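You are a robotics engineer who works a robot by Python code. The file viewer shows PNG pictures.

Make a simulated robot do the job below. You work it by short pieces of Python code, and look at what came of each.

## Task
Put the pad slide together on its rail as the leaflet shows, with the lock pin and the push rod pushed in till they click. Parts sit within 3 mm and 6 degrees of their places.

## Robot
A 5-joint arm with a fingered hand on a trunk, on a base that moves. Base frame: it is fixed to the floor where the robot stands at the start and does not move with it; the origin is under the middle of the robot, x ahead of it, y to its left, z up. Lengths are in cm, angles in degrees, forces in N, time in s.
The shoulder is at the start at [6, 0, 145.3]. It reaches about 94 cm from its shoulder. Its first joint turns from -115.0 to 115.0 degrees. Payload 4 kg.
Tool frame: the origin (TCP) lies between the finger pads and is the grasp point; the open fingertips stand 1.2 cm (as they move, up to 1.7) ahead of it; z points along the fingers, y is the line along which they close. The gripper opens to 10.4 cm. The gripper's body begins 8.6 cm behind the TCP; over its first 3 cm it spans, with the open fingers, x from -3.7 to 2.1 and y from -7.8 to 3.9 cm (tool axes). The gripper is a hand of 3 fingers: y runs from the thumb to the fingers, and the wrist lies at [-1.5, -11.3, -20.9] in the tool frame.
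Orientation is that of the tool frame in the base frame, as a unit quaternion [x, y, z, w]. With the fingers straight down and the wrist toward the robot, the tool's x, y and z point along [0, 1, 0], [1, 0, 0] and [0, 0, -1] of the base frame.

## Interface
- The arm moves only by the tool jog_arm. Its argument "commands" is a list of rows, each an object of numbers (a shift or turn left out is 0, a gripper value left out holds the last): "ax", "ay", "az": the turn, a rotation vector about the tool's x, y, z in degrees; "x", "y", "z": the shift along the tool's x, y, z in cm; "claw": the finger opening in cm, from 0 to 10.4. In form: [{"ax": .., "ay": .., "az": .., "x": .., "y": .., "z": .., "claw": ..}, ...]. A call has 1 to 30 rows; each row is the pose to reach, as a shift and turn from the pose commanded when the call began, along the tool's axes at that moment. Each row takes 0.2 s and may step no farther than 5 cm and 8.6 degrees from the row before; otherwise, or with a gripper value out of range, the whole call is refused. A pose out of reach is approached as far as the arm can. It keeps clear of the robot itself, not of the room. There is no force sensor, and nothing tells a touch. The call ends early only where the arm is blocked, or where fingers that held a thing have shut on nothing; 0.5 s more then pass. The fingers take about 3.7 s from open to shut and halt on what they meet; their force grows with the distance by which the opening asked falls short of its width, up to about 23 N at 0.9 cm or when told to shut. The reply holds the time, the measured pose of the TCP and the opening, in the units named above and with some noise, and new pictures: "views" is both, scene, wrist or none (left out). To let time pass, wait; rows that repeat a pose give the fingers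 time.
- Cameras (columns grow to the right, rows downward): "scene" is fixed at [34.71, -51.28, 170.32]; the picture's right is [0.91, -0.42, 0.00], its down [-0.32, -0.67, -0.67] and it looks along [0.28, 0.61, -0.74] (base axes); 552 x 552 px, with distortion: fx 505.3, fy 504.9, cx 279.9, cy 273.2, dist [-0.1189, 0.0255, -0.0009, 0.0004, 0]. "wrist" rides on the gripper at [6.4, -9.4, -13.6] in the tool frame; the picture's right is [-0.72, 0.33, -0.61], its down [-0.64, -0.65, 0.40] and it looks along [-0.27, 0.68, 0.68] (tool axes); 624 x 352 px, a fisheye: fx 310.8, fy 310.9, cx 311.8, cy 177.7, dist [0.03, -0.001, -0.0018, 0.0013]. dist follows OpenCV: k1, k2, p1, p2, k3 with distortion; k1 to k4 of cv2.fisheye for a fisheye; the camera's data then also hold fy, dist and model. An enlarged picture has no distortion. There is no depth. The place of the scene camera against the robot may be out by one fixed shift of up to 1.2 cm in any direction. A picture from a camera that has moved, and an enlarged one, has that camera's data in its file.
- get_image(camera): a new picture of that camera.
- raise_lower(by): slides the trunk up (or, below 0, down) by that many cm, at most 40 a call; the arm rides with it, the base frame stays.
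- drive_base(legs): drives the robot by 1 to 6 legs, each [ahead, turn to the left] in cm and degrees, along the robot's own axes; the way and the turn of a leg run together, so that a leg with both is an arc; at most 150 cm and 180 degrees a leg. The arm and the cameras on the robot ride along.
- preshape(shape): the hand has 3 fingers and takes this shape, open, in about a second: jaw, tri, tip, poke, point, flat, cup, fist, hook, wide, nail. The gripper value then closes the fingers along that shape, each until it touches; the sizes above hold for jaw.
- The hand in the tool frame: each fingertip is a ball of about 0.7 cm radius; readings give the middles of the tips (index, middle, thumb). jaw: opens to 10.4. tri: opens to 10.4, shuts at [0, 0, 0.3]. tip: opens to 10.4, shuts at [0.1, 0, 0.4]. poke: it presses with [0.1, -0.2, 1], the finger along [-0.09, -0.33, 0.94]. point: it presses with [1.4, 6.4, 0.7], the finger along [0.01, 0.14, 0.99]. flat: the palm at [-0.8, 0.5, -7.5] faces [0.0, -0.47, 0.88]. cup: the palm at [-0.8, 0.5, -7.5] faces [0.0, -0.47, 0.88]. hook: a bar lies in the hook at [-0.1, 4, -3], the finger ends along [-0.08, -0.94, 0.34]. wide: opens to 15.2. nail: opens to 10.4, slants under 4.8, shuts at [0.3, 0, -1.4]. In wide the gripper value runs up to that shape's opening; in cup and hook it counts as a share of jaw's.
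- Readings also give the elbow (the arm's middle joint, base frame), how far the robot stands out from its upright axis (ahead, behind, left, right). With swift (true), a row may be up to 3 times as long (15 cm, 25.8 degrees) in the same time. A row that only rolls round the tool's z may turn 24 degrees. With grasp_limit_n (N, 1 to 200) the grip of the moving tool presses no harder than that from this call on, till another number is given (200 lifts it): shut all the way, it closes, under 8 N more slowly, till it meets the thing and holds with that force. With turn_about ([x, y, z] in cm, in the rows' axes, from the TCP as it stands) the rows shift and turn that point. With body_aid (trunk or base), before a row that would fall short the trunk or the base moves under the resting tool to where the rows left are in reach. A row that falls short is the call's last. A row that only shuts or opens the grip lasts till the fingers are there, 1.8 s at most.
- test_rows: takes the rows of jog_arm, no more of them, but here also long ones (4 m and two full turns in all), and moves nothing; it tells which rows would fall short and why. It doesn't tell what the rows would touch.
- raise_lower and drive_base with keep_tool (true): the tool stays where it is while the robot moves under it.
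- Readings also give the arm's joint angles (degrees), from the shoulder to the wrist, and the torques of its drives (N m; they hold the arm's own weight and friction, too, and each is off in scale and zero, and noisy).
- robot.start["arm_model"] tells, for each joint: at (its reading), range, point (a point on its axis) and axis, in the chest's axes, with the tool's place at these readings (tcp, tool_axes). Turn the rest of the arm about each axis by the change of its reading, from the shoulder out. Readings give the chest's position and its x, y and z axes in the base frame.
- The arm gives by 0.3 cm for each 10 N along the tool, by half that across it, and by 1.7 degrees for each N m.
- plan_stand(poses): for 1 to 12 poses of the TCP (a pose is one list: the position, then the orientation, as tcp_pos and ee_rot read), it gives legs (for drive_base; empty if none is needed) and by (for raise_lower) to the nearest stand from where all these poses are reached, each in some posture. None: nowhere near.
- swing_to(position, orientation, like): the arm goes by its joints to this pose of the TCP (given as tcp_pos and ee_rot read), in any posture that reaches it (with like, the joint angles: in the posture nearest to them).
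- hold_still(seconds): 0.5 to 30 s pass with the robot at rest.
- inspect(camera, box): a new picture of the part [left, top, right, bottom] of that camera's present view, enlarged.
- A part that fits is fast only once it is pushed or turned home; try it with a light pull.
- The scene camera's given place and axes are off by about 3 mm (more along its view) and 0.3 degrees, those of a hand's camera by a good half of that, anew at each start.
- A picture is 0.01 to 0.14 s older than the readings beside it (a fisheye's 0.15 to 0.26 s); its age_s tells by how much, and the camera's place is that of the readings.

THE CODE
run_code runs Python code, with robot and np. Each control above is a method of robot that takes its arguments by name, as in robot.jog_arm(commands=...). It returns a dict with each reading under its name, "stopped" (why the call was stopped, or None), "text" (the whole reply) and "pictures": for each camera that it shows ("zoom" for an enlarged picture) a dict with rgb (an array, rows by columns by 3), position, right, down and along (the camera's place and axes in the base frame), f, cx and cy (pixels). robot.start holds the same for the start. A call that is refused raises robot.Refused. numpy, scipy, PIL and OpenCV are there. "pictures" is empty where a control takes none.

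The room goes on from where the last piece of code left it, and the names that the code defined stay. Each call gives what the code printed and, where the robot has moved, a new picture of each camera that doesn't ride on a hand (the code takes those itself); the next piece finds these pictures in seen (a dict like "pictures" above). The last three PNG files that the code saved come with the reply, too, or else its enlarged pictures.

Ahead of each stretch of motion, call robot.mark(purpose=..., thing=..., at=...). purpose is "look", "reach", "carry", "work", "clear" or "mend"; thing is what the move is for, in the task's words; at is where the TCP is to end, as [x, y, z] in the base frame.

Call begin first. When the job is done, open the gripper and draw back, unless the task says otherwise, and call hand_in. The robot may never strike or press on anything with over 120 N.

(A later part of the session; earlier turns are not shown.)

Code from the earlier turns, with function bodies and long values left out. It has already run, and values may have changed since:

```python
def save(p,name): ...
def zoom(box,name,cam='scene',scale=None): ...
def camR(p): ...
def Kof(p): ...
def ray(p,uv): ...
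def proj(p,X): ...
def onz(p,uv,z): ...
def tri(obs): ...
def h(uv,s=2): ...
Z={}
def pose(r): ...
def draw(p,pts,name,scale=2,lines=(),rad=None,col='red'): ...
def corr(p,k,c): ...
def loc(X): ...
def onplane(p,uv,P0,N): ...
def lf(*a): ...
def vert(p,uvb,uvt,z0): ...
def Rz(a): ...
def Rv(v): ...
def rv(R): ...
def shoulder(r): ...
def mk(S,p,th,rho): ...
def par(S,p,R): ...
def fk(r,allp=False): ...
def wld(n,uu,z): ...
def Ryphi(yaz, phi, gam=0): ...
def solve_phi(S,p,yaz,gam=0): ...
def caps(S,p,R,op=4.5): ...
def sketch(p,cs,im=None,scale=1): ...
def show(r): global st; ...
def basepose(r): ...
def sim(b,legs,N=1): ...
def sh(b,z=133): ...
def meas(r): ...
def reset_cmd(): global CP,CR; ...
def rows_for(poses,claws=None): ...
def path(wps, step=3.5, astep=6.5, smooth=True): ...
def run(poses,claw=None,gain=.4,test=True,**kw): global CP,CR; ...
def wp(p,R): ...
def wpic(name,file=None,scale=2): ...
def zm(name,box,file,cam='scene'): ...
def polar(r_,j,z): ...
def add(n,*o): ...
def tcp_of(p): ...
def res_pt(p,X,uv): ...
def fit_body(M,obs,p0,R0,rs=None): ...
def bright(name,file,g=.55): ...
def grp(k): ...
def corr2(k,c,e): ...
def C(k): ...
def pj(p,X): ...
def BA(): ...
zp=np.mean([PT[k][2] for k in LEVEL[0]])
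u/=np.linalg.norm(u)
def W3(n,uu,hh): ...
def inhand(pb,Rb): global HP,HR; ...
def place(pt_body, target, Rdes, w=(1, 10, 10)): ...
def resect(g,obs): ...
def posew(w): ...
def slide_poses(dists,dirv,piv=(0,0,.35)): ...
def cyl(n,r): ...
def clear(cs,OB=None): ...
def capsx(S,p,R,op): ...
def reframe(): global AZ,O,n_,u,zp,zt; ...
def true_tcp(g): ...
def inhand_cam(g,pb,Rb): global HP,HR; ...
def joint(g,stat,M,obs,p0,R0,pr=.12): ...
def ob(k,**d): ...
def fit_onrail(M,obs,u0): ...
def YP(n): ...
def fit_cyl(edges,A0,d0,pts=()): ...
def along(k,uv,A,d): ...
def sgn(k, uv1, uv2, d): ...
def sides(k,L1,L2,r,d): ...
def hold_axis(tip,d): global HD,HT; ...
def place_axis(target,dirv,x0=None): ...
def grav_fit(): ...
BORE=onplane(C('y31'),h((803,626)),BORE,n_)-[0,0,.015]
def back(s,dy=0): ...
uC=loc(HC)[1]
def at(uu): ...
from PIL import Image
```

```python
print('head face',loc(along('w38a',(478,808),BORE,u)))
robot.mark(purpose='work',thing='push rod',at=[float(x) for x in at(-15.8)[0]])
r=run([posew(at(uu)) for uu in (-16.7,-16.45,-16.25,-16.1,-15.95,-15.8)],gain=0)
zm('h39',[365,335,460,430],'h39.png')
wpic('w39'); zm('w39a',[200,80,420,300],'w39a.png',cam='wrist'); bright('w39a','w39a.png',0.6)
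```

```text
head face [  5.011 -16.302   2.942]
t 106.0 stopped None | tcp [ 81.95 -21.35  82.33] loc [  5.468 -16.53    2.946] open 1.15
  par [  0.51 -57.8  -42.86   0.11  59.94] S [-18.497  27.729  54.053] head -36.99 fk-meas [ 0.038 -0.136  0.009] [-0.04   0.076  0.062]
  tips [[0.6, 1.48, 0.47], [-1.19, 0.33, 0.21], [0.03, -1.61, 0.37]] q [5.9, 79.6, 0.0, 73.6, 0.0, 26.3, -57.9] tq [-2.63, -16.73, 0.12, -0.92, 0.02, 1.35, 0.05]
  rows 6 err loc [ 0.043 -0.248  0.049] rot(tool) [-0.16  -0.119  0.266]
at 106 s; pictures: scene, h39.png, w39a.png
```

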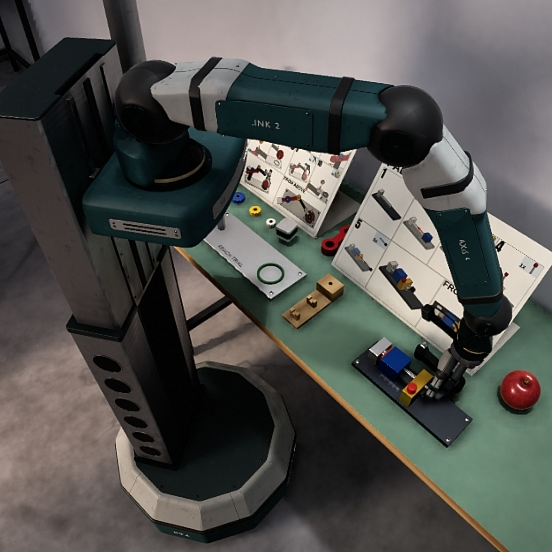

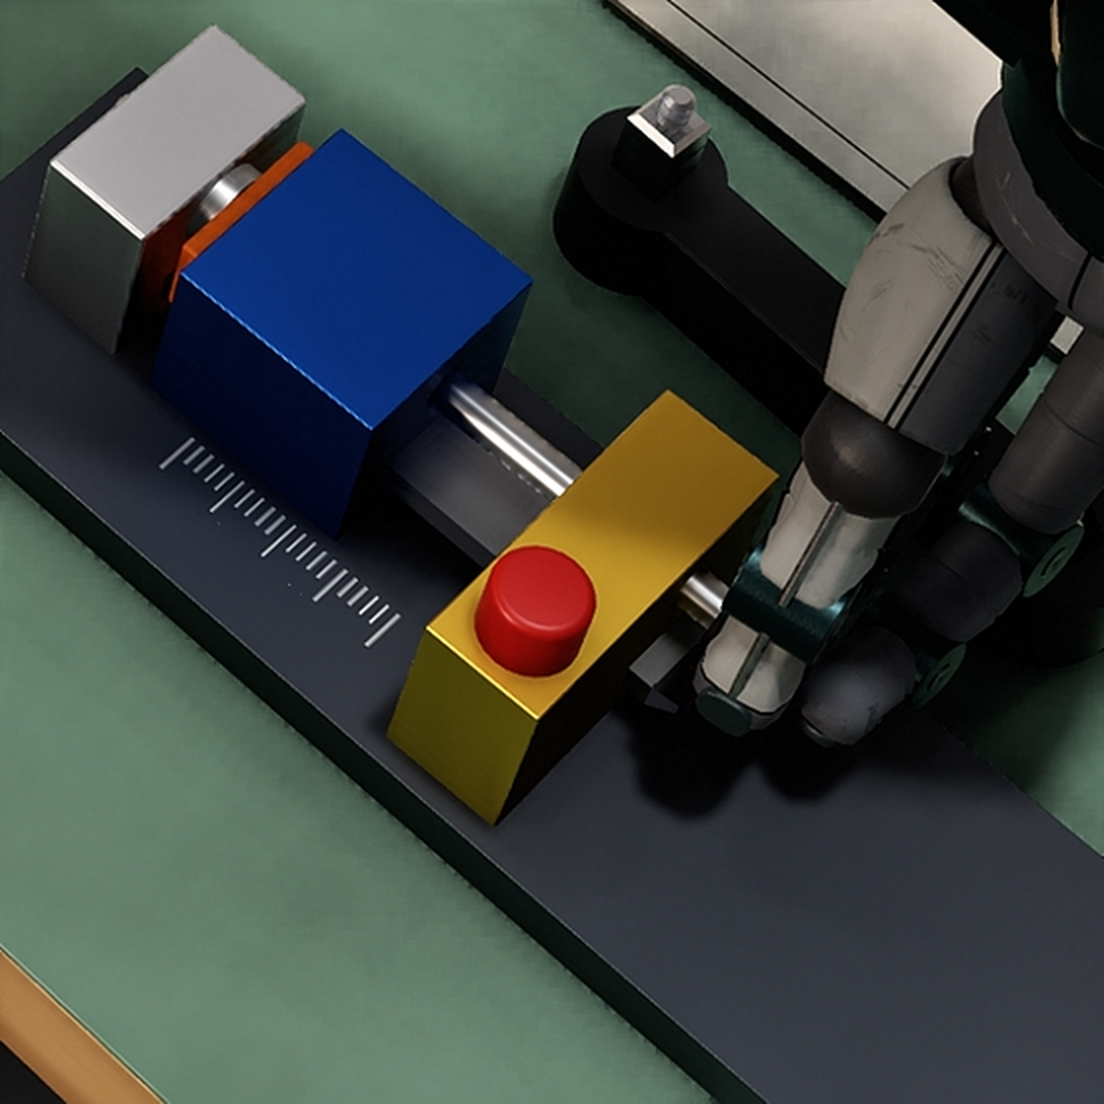

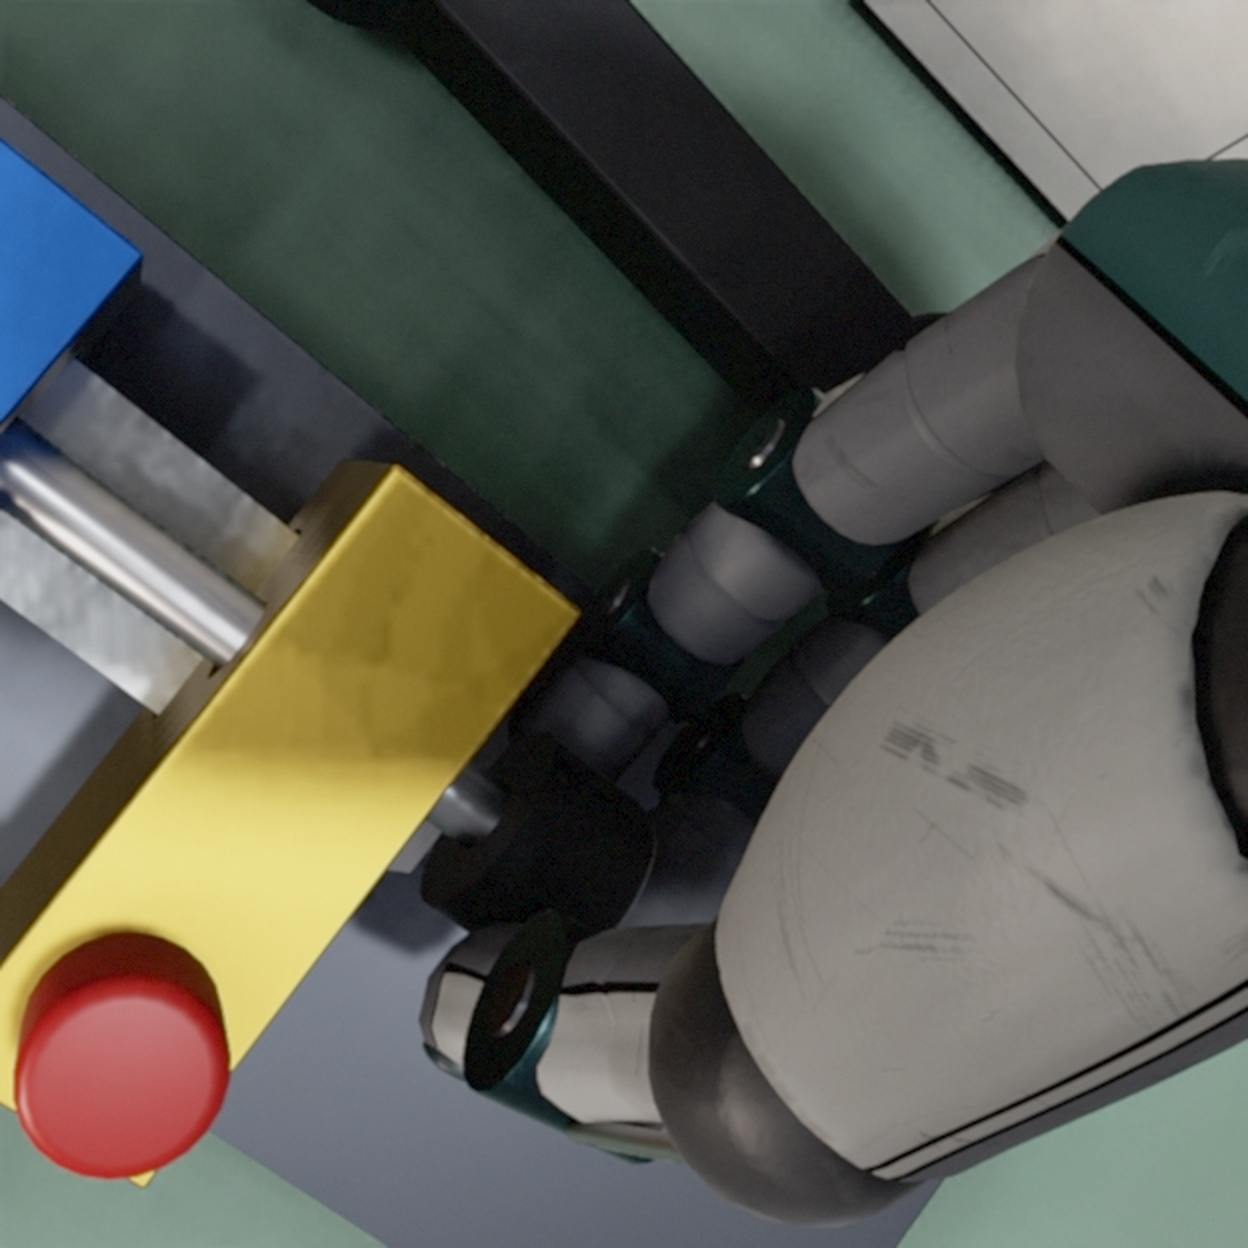

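```python
for uv in [(181,270),(342,128),(532,283),(371,430)]:
    print('blue',loc(onz(C('h39'),h(uv),zp+3.97)))
for uv in [(394,465),(580,614),(146,1186),(141,258)]:
    print('w',loc(onz(C('w39a'),h(uv),zp+3.97)))
print('head face',loc(along('w39a',(483,815),BORE,u)))
P,R=meas(r)
for t in r['fingertips'] if 'fingertips' in r else []: print(loc(P+R@np.array(t)))
print([k for k in r])
for t in [[0.6, 1.48, 0.47], [-1.19, 0.33, 0.21], [0.03, -1.61, 0.37]]: print(loc(P+R@np.array(t)))
zm('w39b',[255,170,335,250],'w39b.png',cam='wrist'); bright('w39b','w39b.png',0.5)
```

```text
blue [ 2.727 -4.769  3.97 ]
blue [ 7.233 -4.722  3.97 ]
blue [ 7.205 -9.092  3.97 ]
blue [ 2.717 -9.117  3.97 ]
w [  7.179 -12.158   3.97 ]
w [  7.217 -14.541   3.97 ]
w [  0.414 -14.673   3.97 ]
w [ 7.163 -9.196  3.97 ]
head face [  5.011 -15.376   2.942]
[  6.385 -16.002   1.652]
[  5.58  -17.768   2.561]
[  3.957 -16.504   3.585]
['stopped', 'text', 'time', 'tcp_pos', 'ee_rot', 'opening', 'shape', 'fingertips', 'joint angles', 'joint torques', 'elbow', "joints allow a turn about the tool's z of", 'trunk travel left (down, up)', 'robot x, y, heading', 'stands out', 'chest position', 'chest axes', 'pictures']
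[  6.385 -16.002   1.652]
[  5.58  -17.768   2.561]
[  3.957 -16.504   3.585]
at 106 s; pictures: w39b.png
```

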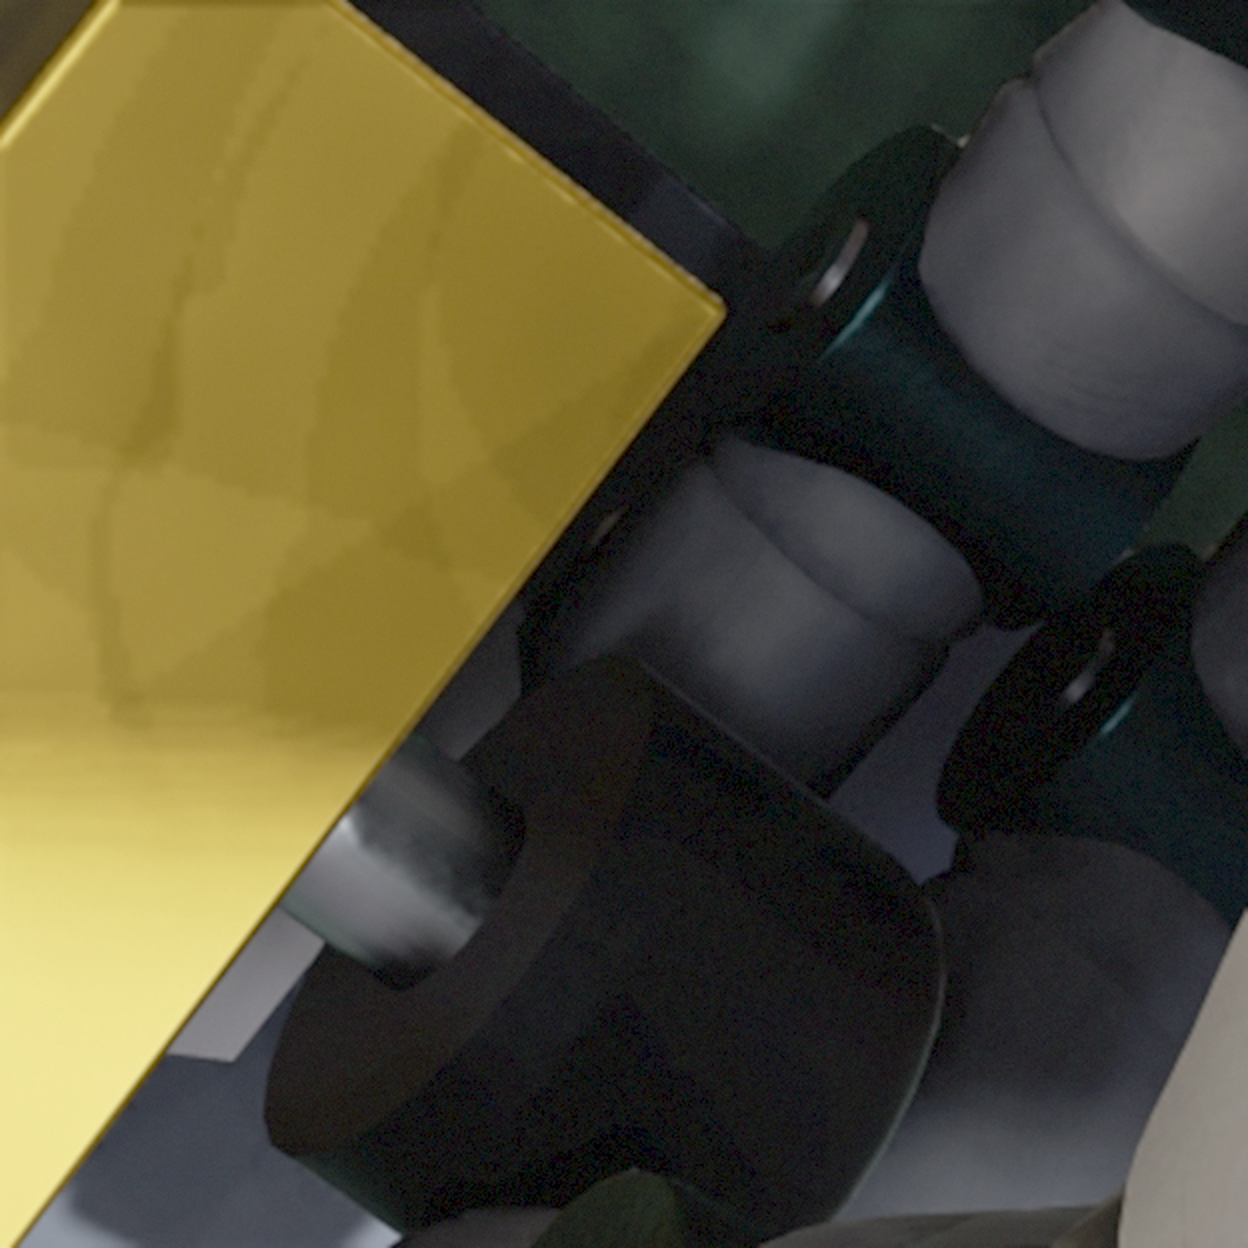

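```python
robot.mark(purpose='work',thing='push rod',at=[float(x) for x in at(-15.3)[0]])
r=run([posew(at(uu)) for uu in (-15.63,-15.46,-15.3)],gain=0)
zm('h40',[365,335,460,430],'h40.png')
wpic('w40'); zm('w40a',[200,80,420,300],'w40a.png',cam='wrist'); bright('w40a','w40a.png',0.6)
zm('w40b',[255,170,335,250],'w40b.png',cam='wrist'); bright('w40b','w40b.png',0.5)
```

```text
t 106.9 stopped None | tcp [ 81.91 -21.31  82.35] loc [  5.441 -16.48    2.966] open 1.07
  par [  1.1  -57.82 -42.78  -0.05  59.53] S [-18.45   27.642  53.979] head -37.0 fk-meas [ 0.174 -0.105 -0.025] [ 0.132 -0.028 -0.144]
  tips [[0.53, 1.54, 0.36], [-1.19, 0.33, 0.21], [-0.07, -1.6, 0.29]] q [5.8, 79.1, 0.0, 74.6, 0.0, 25.2, -57.7] tq [-4.81, -13.24, 0.06, 4.01, 0.03, 3.57, 0.34]
  rows 3 err loc [ 0.057 -0.701  0.058] rot(tool) [-0.463 -0.479  0.592]
at 107 s; pictures: scene, h40.png, w40a.png, w40b.png
```

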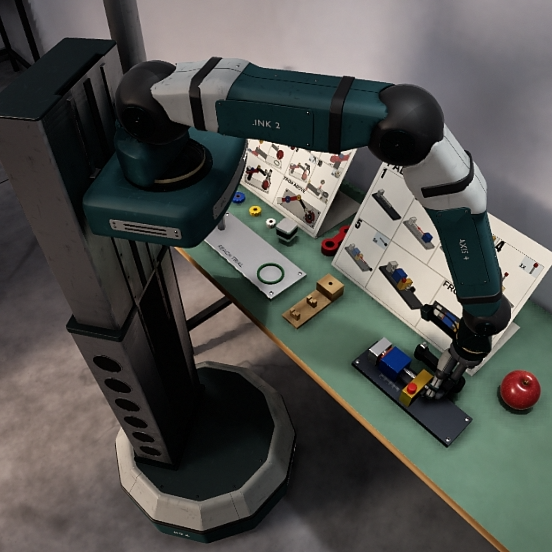

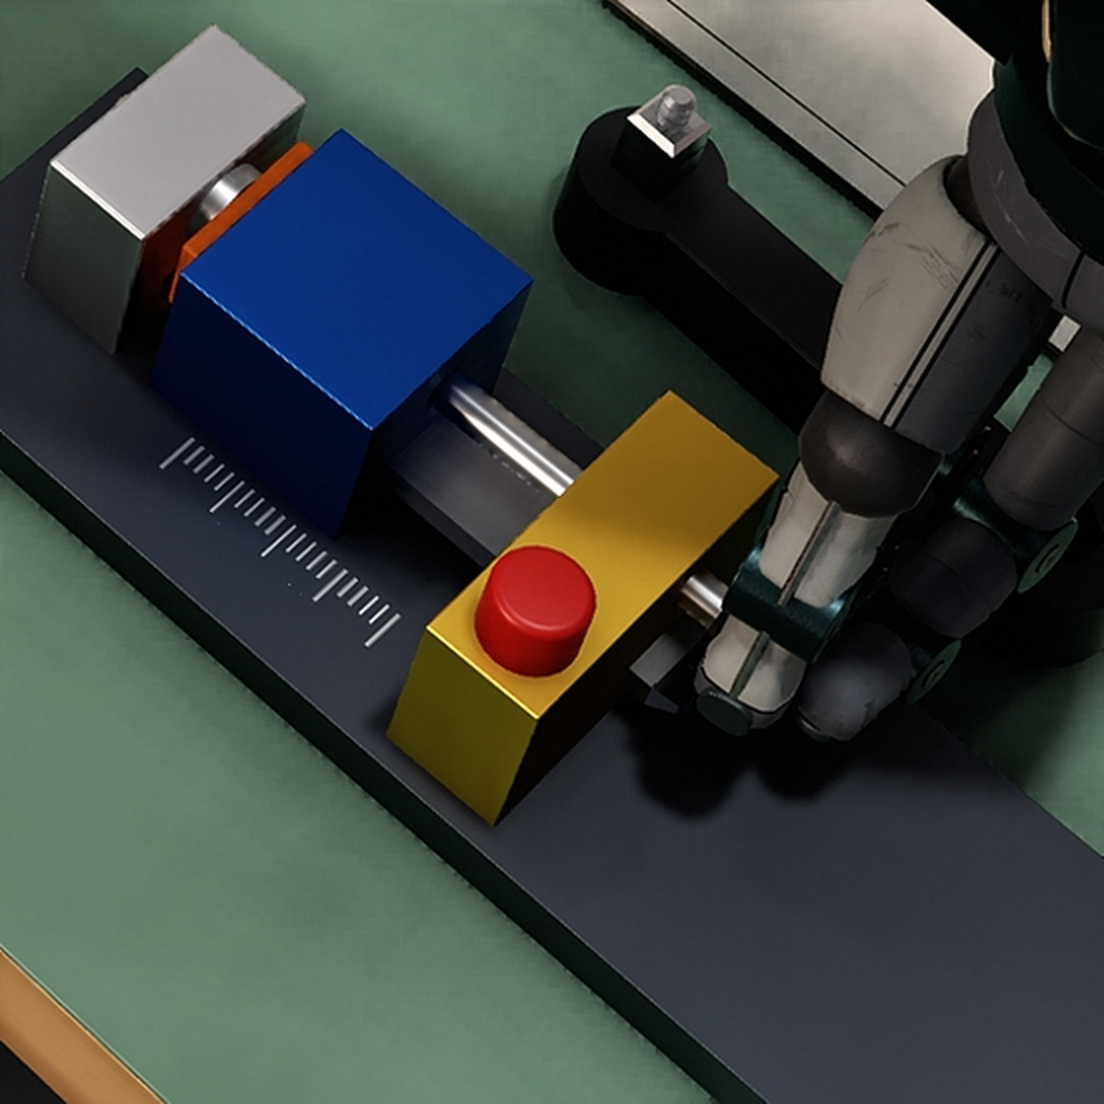

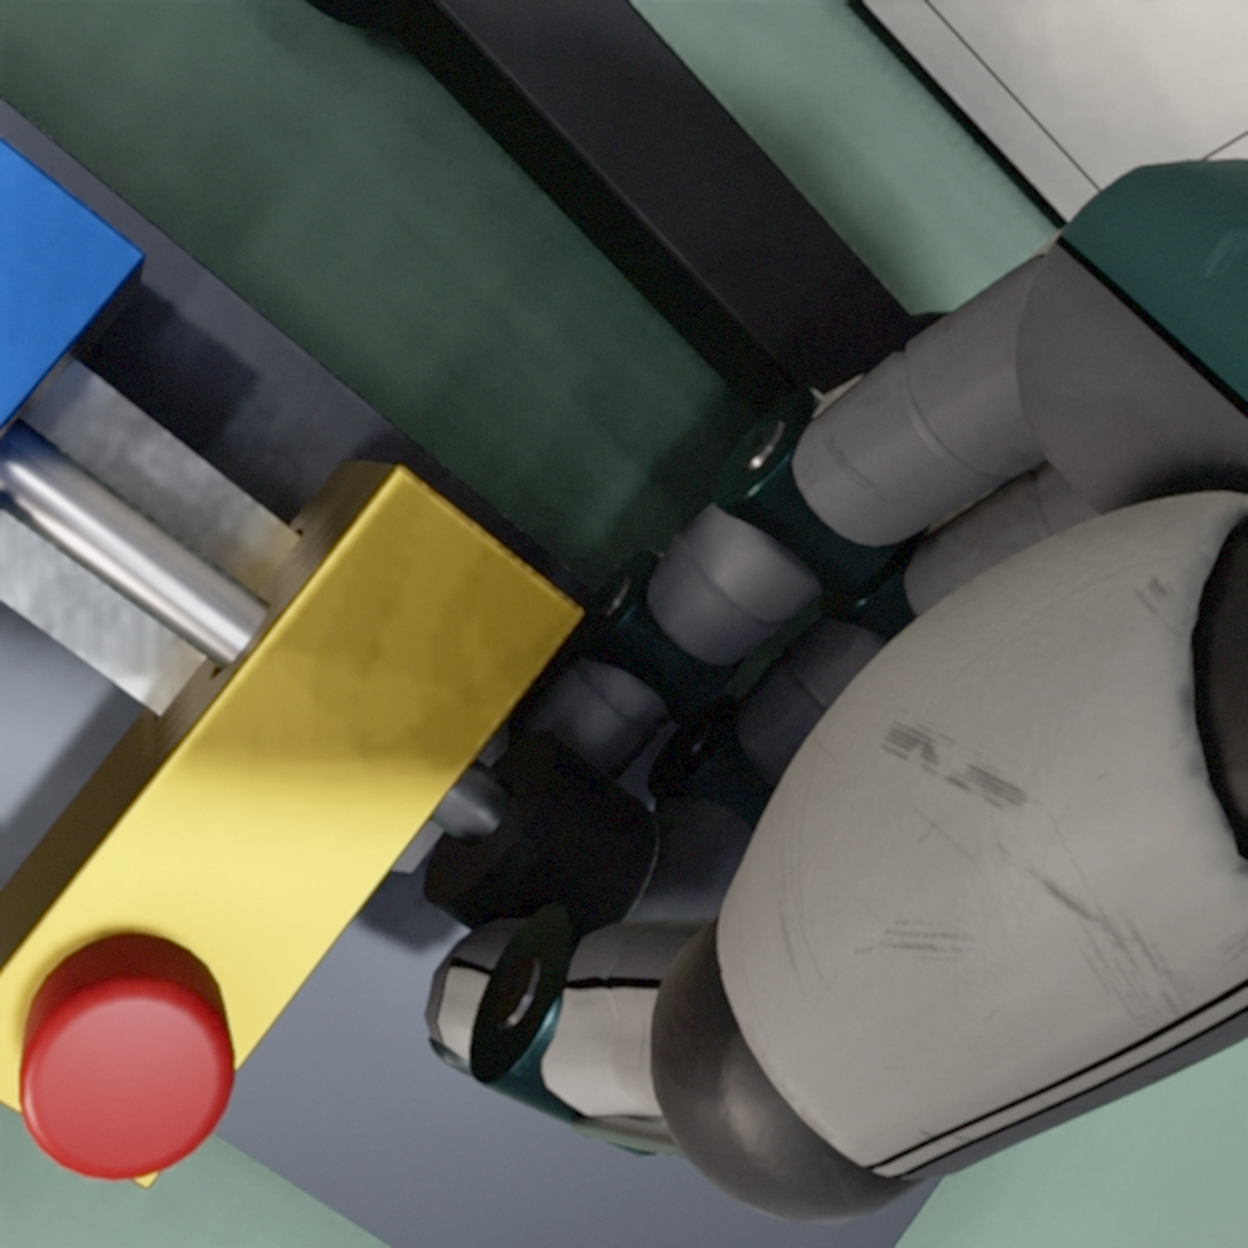

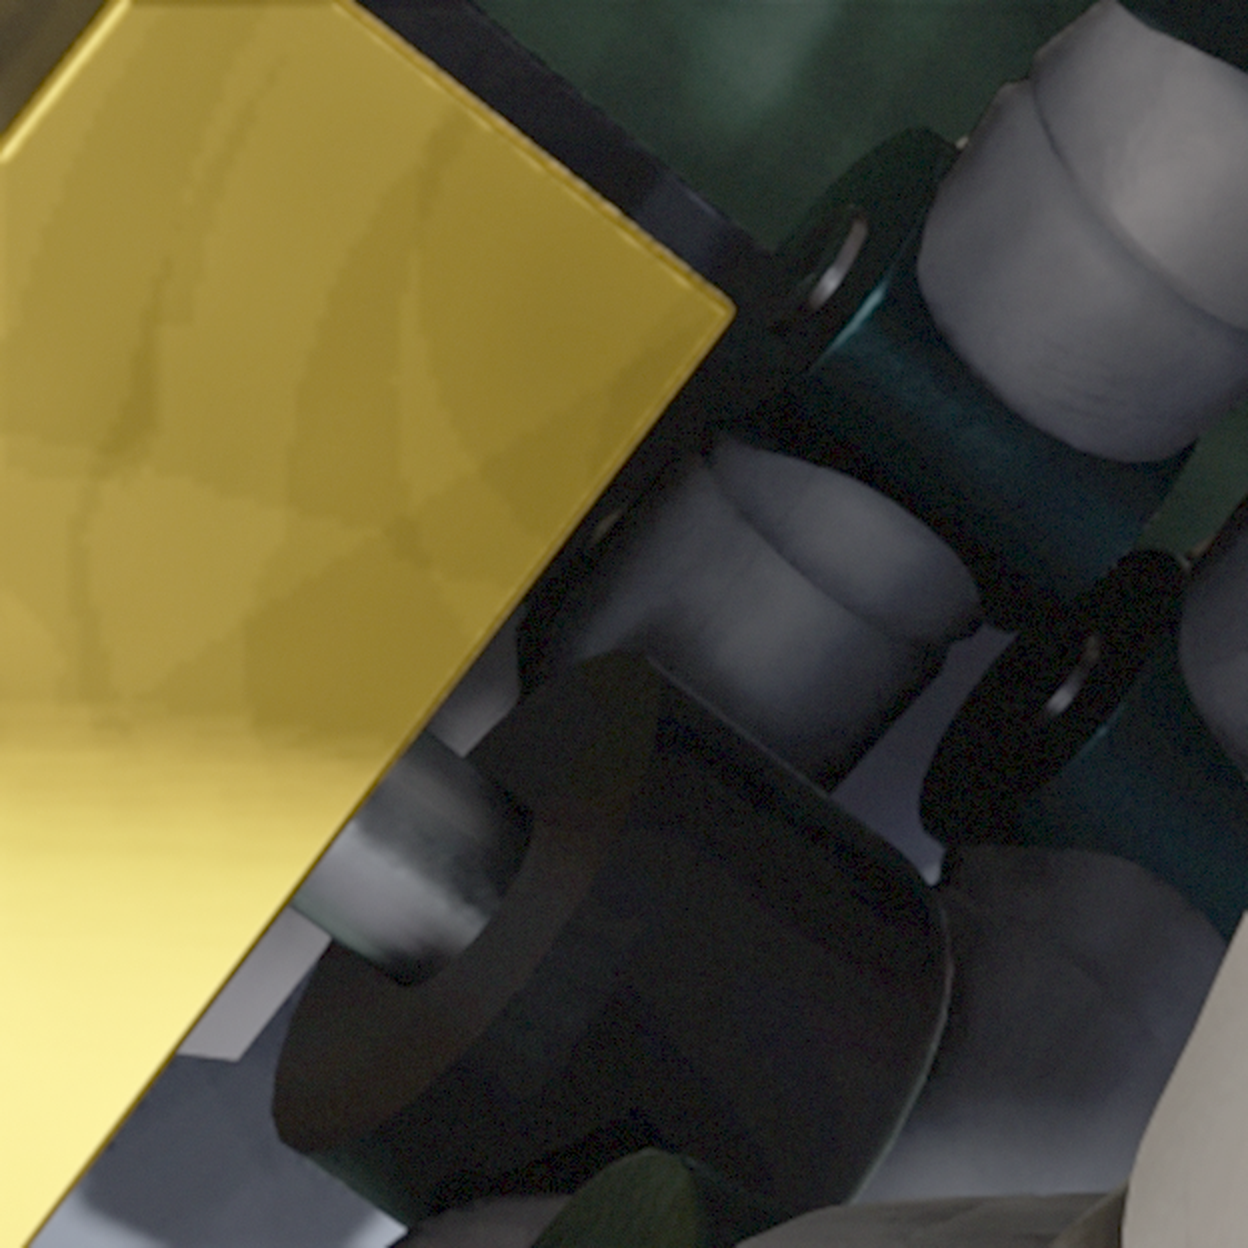

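```python
def tri2(obs):
    A=np.zeros((3,3));b=np.zeros(3)
    for k,uv in obs:
        o,v=ray(C(k),h(uv)); v=v/np.linalg.norm(v); M=np.eye(3)-np.outer(v,v); A+=M; b+=M@o
    return np.linalg.solve(A,b)
print('rail corner',loc(tri2([('h39',(652,686)),('w39b',(235,1060))])))
print('yellow corner',loc(tri2([('h39',(779,475)),('w39b',(727,313))])))
for hh in (1.2,1.4,1.6): print(hh,loc(onz(C('w39b'),h((235,1060)),zp+hh)),loc(onz(C('w39b'),h((520,690)),zp+hh)),loc(onz(C('h37'),h((652,686)),zp+hh)),loc(onz(C('h37'),h((645,703)),zp+hh)))
print(loc(ray(C('w39b'),h((0,0)))[0]))
import cv2
def crop(k,box,g=0.55,s=4):
    a=Z[k]['rgb']; x0,y0,x1,y1=[v//2 for v in box]; a=a[y0:y1,x0:x1]
    a=(255*(a/255.)**g).astype(np.uint8); return cv2.resize(a,None,fx=s,fy=s,interpolation=cv2.INTER_CUBIC)
Image.fromarray(np.vstack([np.hstack([crop(k,(600,520,900,800)) for k in ('h37','h38')]),np.hstack([crop(k,(600,520,900,800)) for k in ('h39','h40')])])).save('cmp.png')
Image.fromarray(Z['top']['rgb']).resize((1104,1104),Image.LANCZOS).save('top.png')
```

```text
rail corner [  3.828 -15.234   1.899]
yellow corner [  7.186 -14.453   4.215]
1.2 [  3.899 -15.68    1.2  ] [  5.75  -15.662   1.2  ] [  4.062 -14.896   1.2  ] [  3.707 -15.018   1.2  ]
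1.4 [  3.921 -15.617   1.4  ] [  5.751 -15.599   1.4  ] [  3.943 -14.935   1.4  ] [  3.589 -15.056   1.4  ]
1.6 [  3.942 -15.555   1.6  ] [  5.753 -15.537   1.6  ] [  3.823 -14.974   1.6  ] [  3.471 -15.095   1.6  ]
[ 5.878 -9.997 19.418]
at 107 s; pictures: cmp.png, top.png
```

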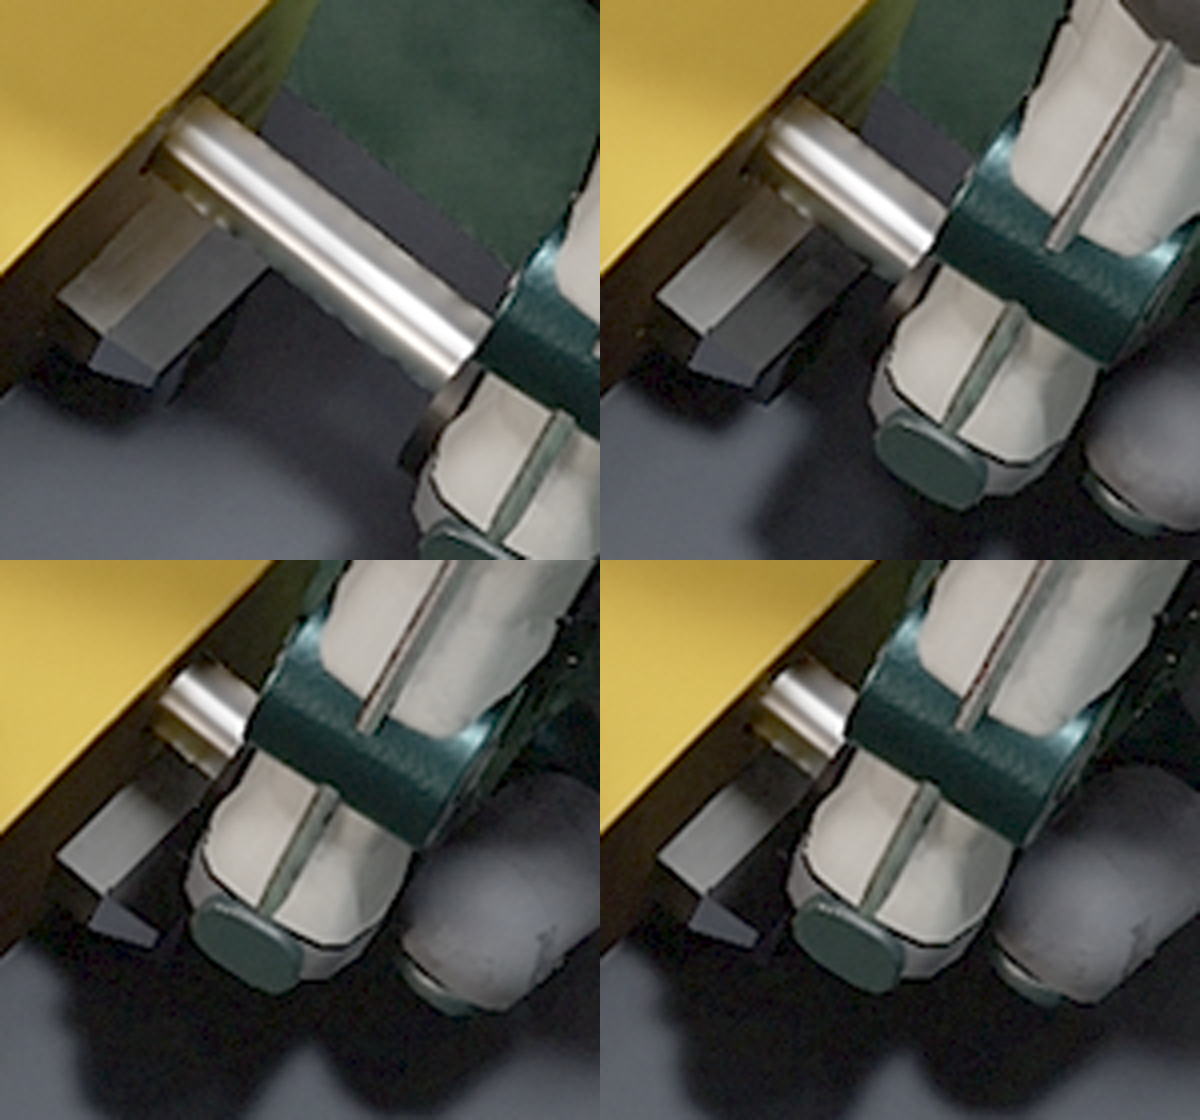

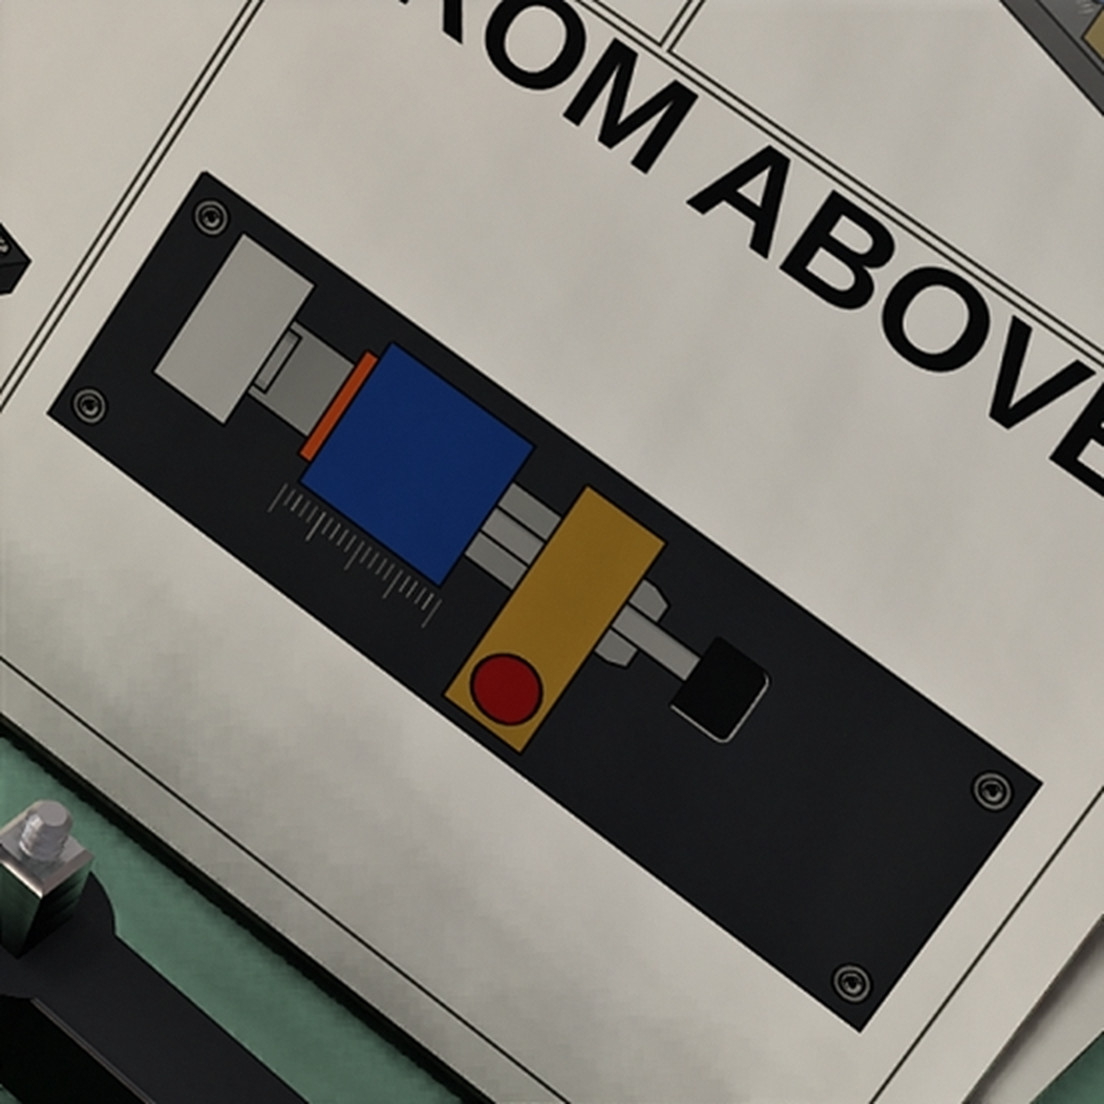

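```python
robot.mark(purpose='work',thing='push rod',at=[float(x) for x in at(-19.35)[0]])
r=run([posew(at(uu)) for uu in (-15.7,-16.2,-16.8,-17.4,-18.0,-18.5,-18.9,-19.15,-19.35)],gain=0)
zm('h41',[365,335,460,430],'h41.png')
wpic('w41'); zm('w41a',[170,60,420,310],'w41a.png',cam='wrist'); bright('w41a','w41a.png',0.6)
```

```text
t 108.9 stopped None | tcp [ 82.89 -24.59  82.32] loc [  5.462 -19.903   2.936] open 1.03
  par [  0.22 -59.79 -44.65   0.02  62.71] S [-18.481  27.851  53.975] head -36.97 fk-meas [-0.052  0.125 -0.117] [ 0.005  0.029 -0.02 ]
  tips [[0.57, 1.61, 0.46], [-1.14, 0.18, 0.08], [0.13, -1.5, 0.31]] q [7.6, 83.1, 0.0, 64.6, 0.0, 32.1, -59.7] tq [0.07, -20.19, 0.1, -3.99, 0.02, -0.23, -0.2]
  rows 9 err loc [0.033 0.011 0.001] rot(tool) [-0.012 -0.009  0.022]
at 109 s; pictures: scene, h41.png, w41a.png
```

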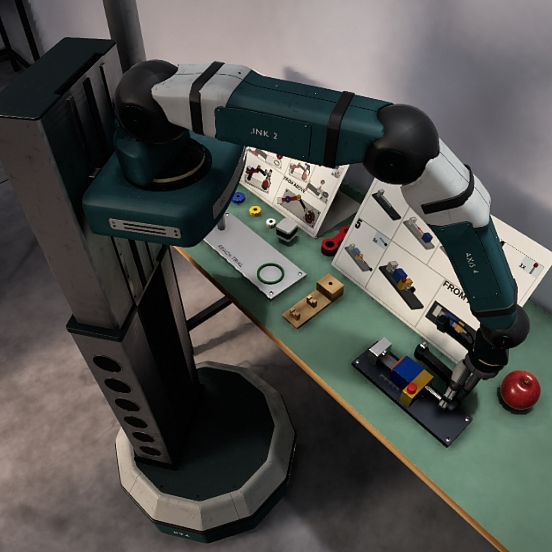

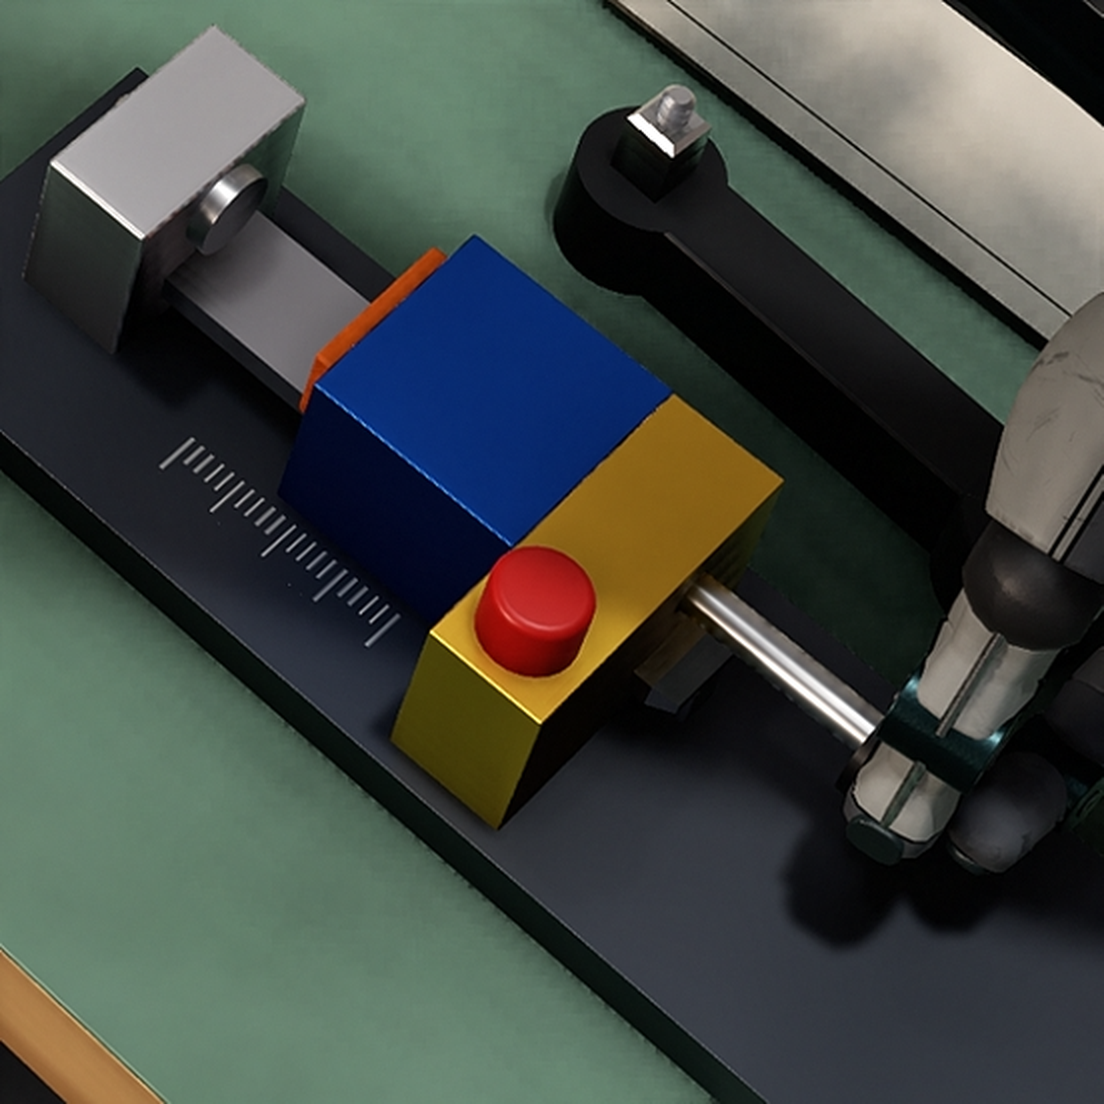

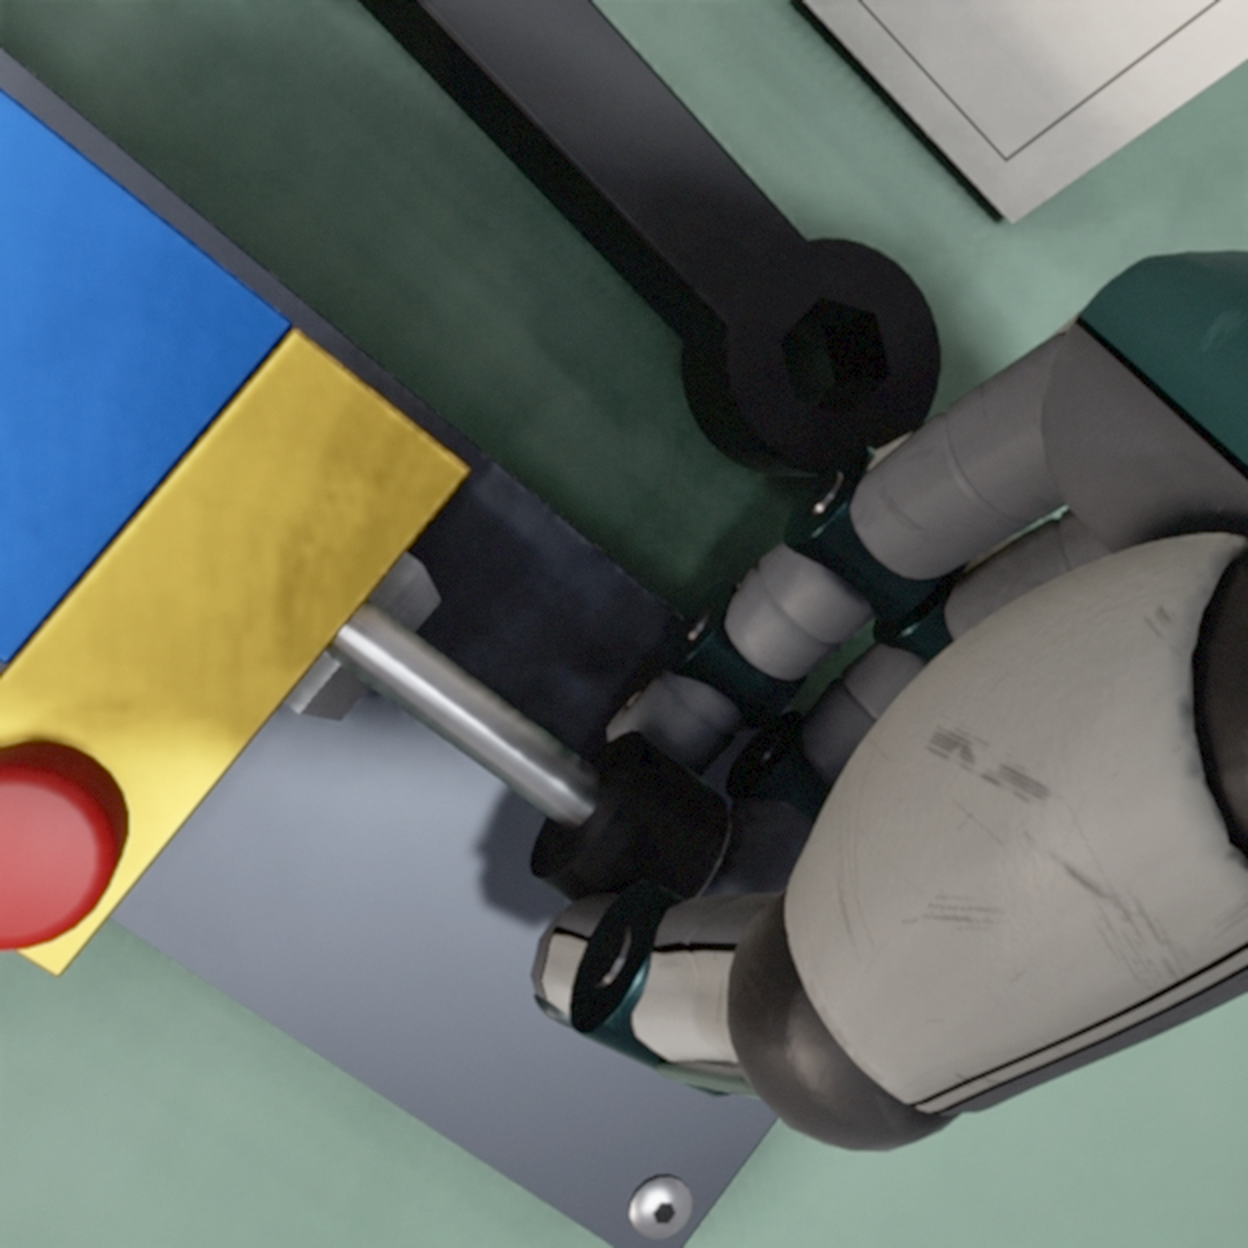

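```python
print('head face',loc(along('w41a',(583,800),BORE,u)),'blue rear',loc(onz(C('w41a'),h((291,323)),zp+3.97)))
robot.mark(purpose='work',thing='push rod',at=[float(x) for x in at(-19.62)[0]])
r=run([posew(at(uu)) for uu in (-19.49,-19.62)],gain=0)
zm('h42',[365,335,460,430],'h42.png')
wpic('w42'); zm('w42a',[170,60,420,310],'w42a.png',cam='wrist'); bright('w42a','w42a.png',0.6)
```

```text
head face [  5.011 -18.325   2.942] blue rear [  7.347 -12.156   3.97 ]
t 109.8 stopped None | tcp [ 82.8  -24.63  82.27] loc [  5.365 -19.917   2.886] open 0.96
  par [  0.22 -59.9  -44.76   0.02  62.75] S [-18.495  27.908  53.978] head -36.96 fk-meas [ 0.13  -0.042 -0.028] [-0.016  0.016 -0.012]
  tips [[0.62, 1.48, 0.43], [-1.07, 0.2, 0.19], [0.07, -1.62, 0.31]] q [7.7, 83.4, 0.0, 63.8, 0.0, 32.6, -59.8] tq [0.1, -21.54, -0.01, -5.75, 0.01, -1.13, -0.32]
  rows 2 err loc [-0.026  0.204 -0.022] rot(tool) [-0.019 -0.021  0.027]
at 110 s; pictures: scene, h42.png, w42a.png
```

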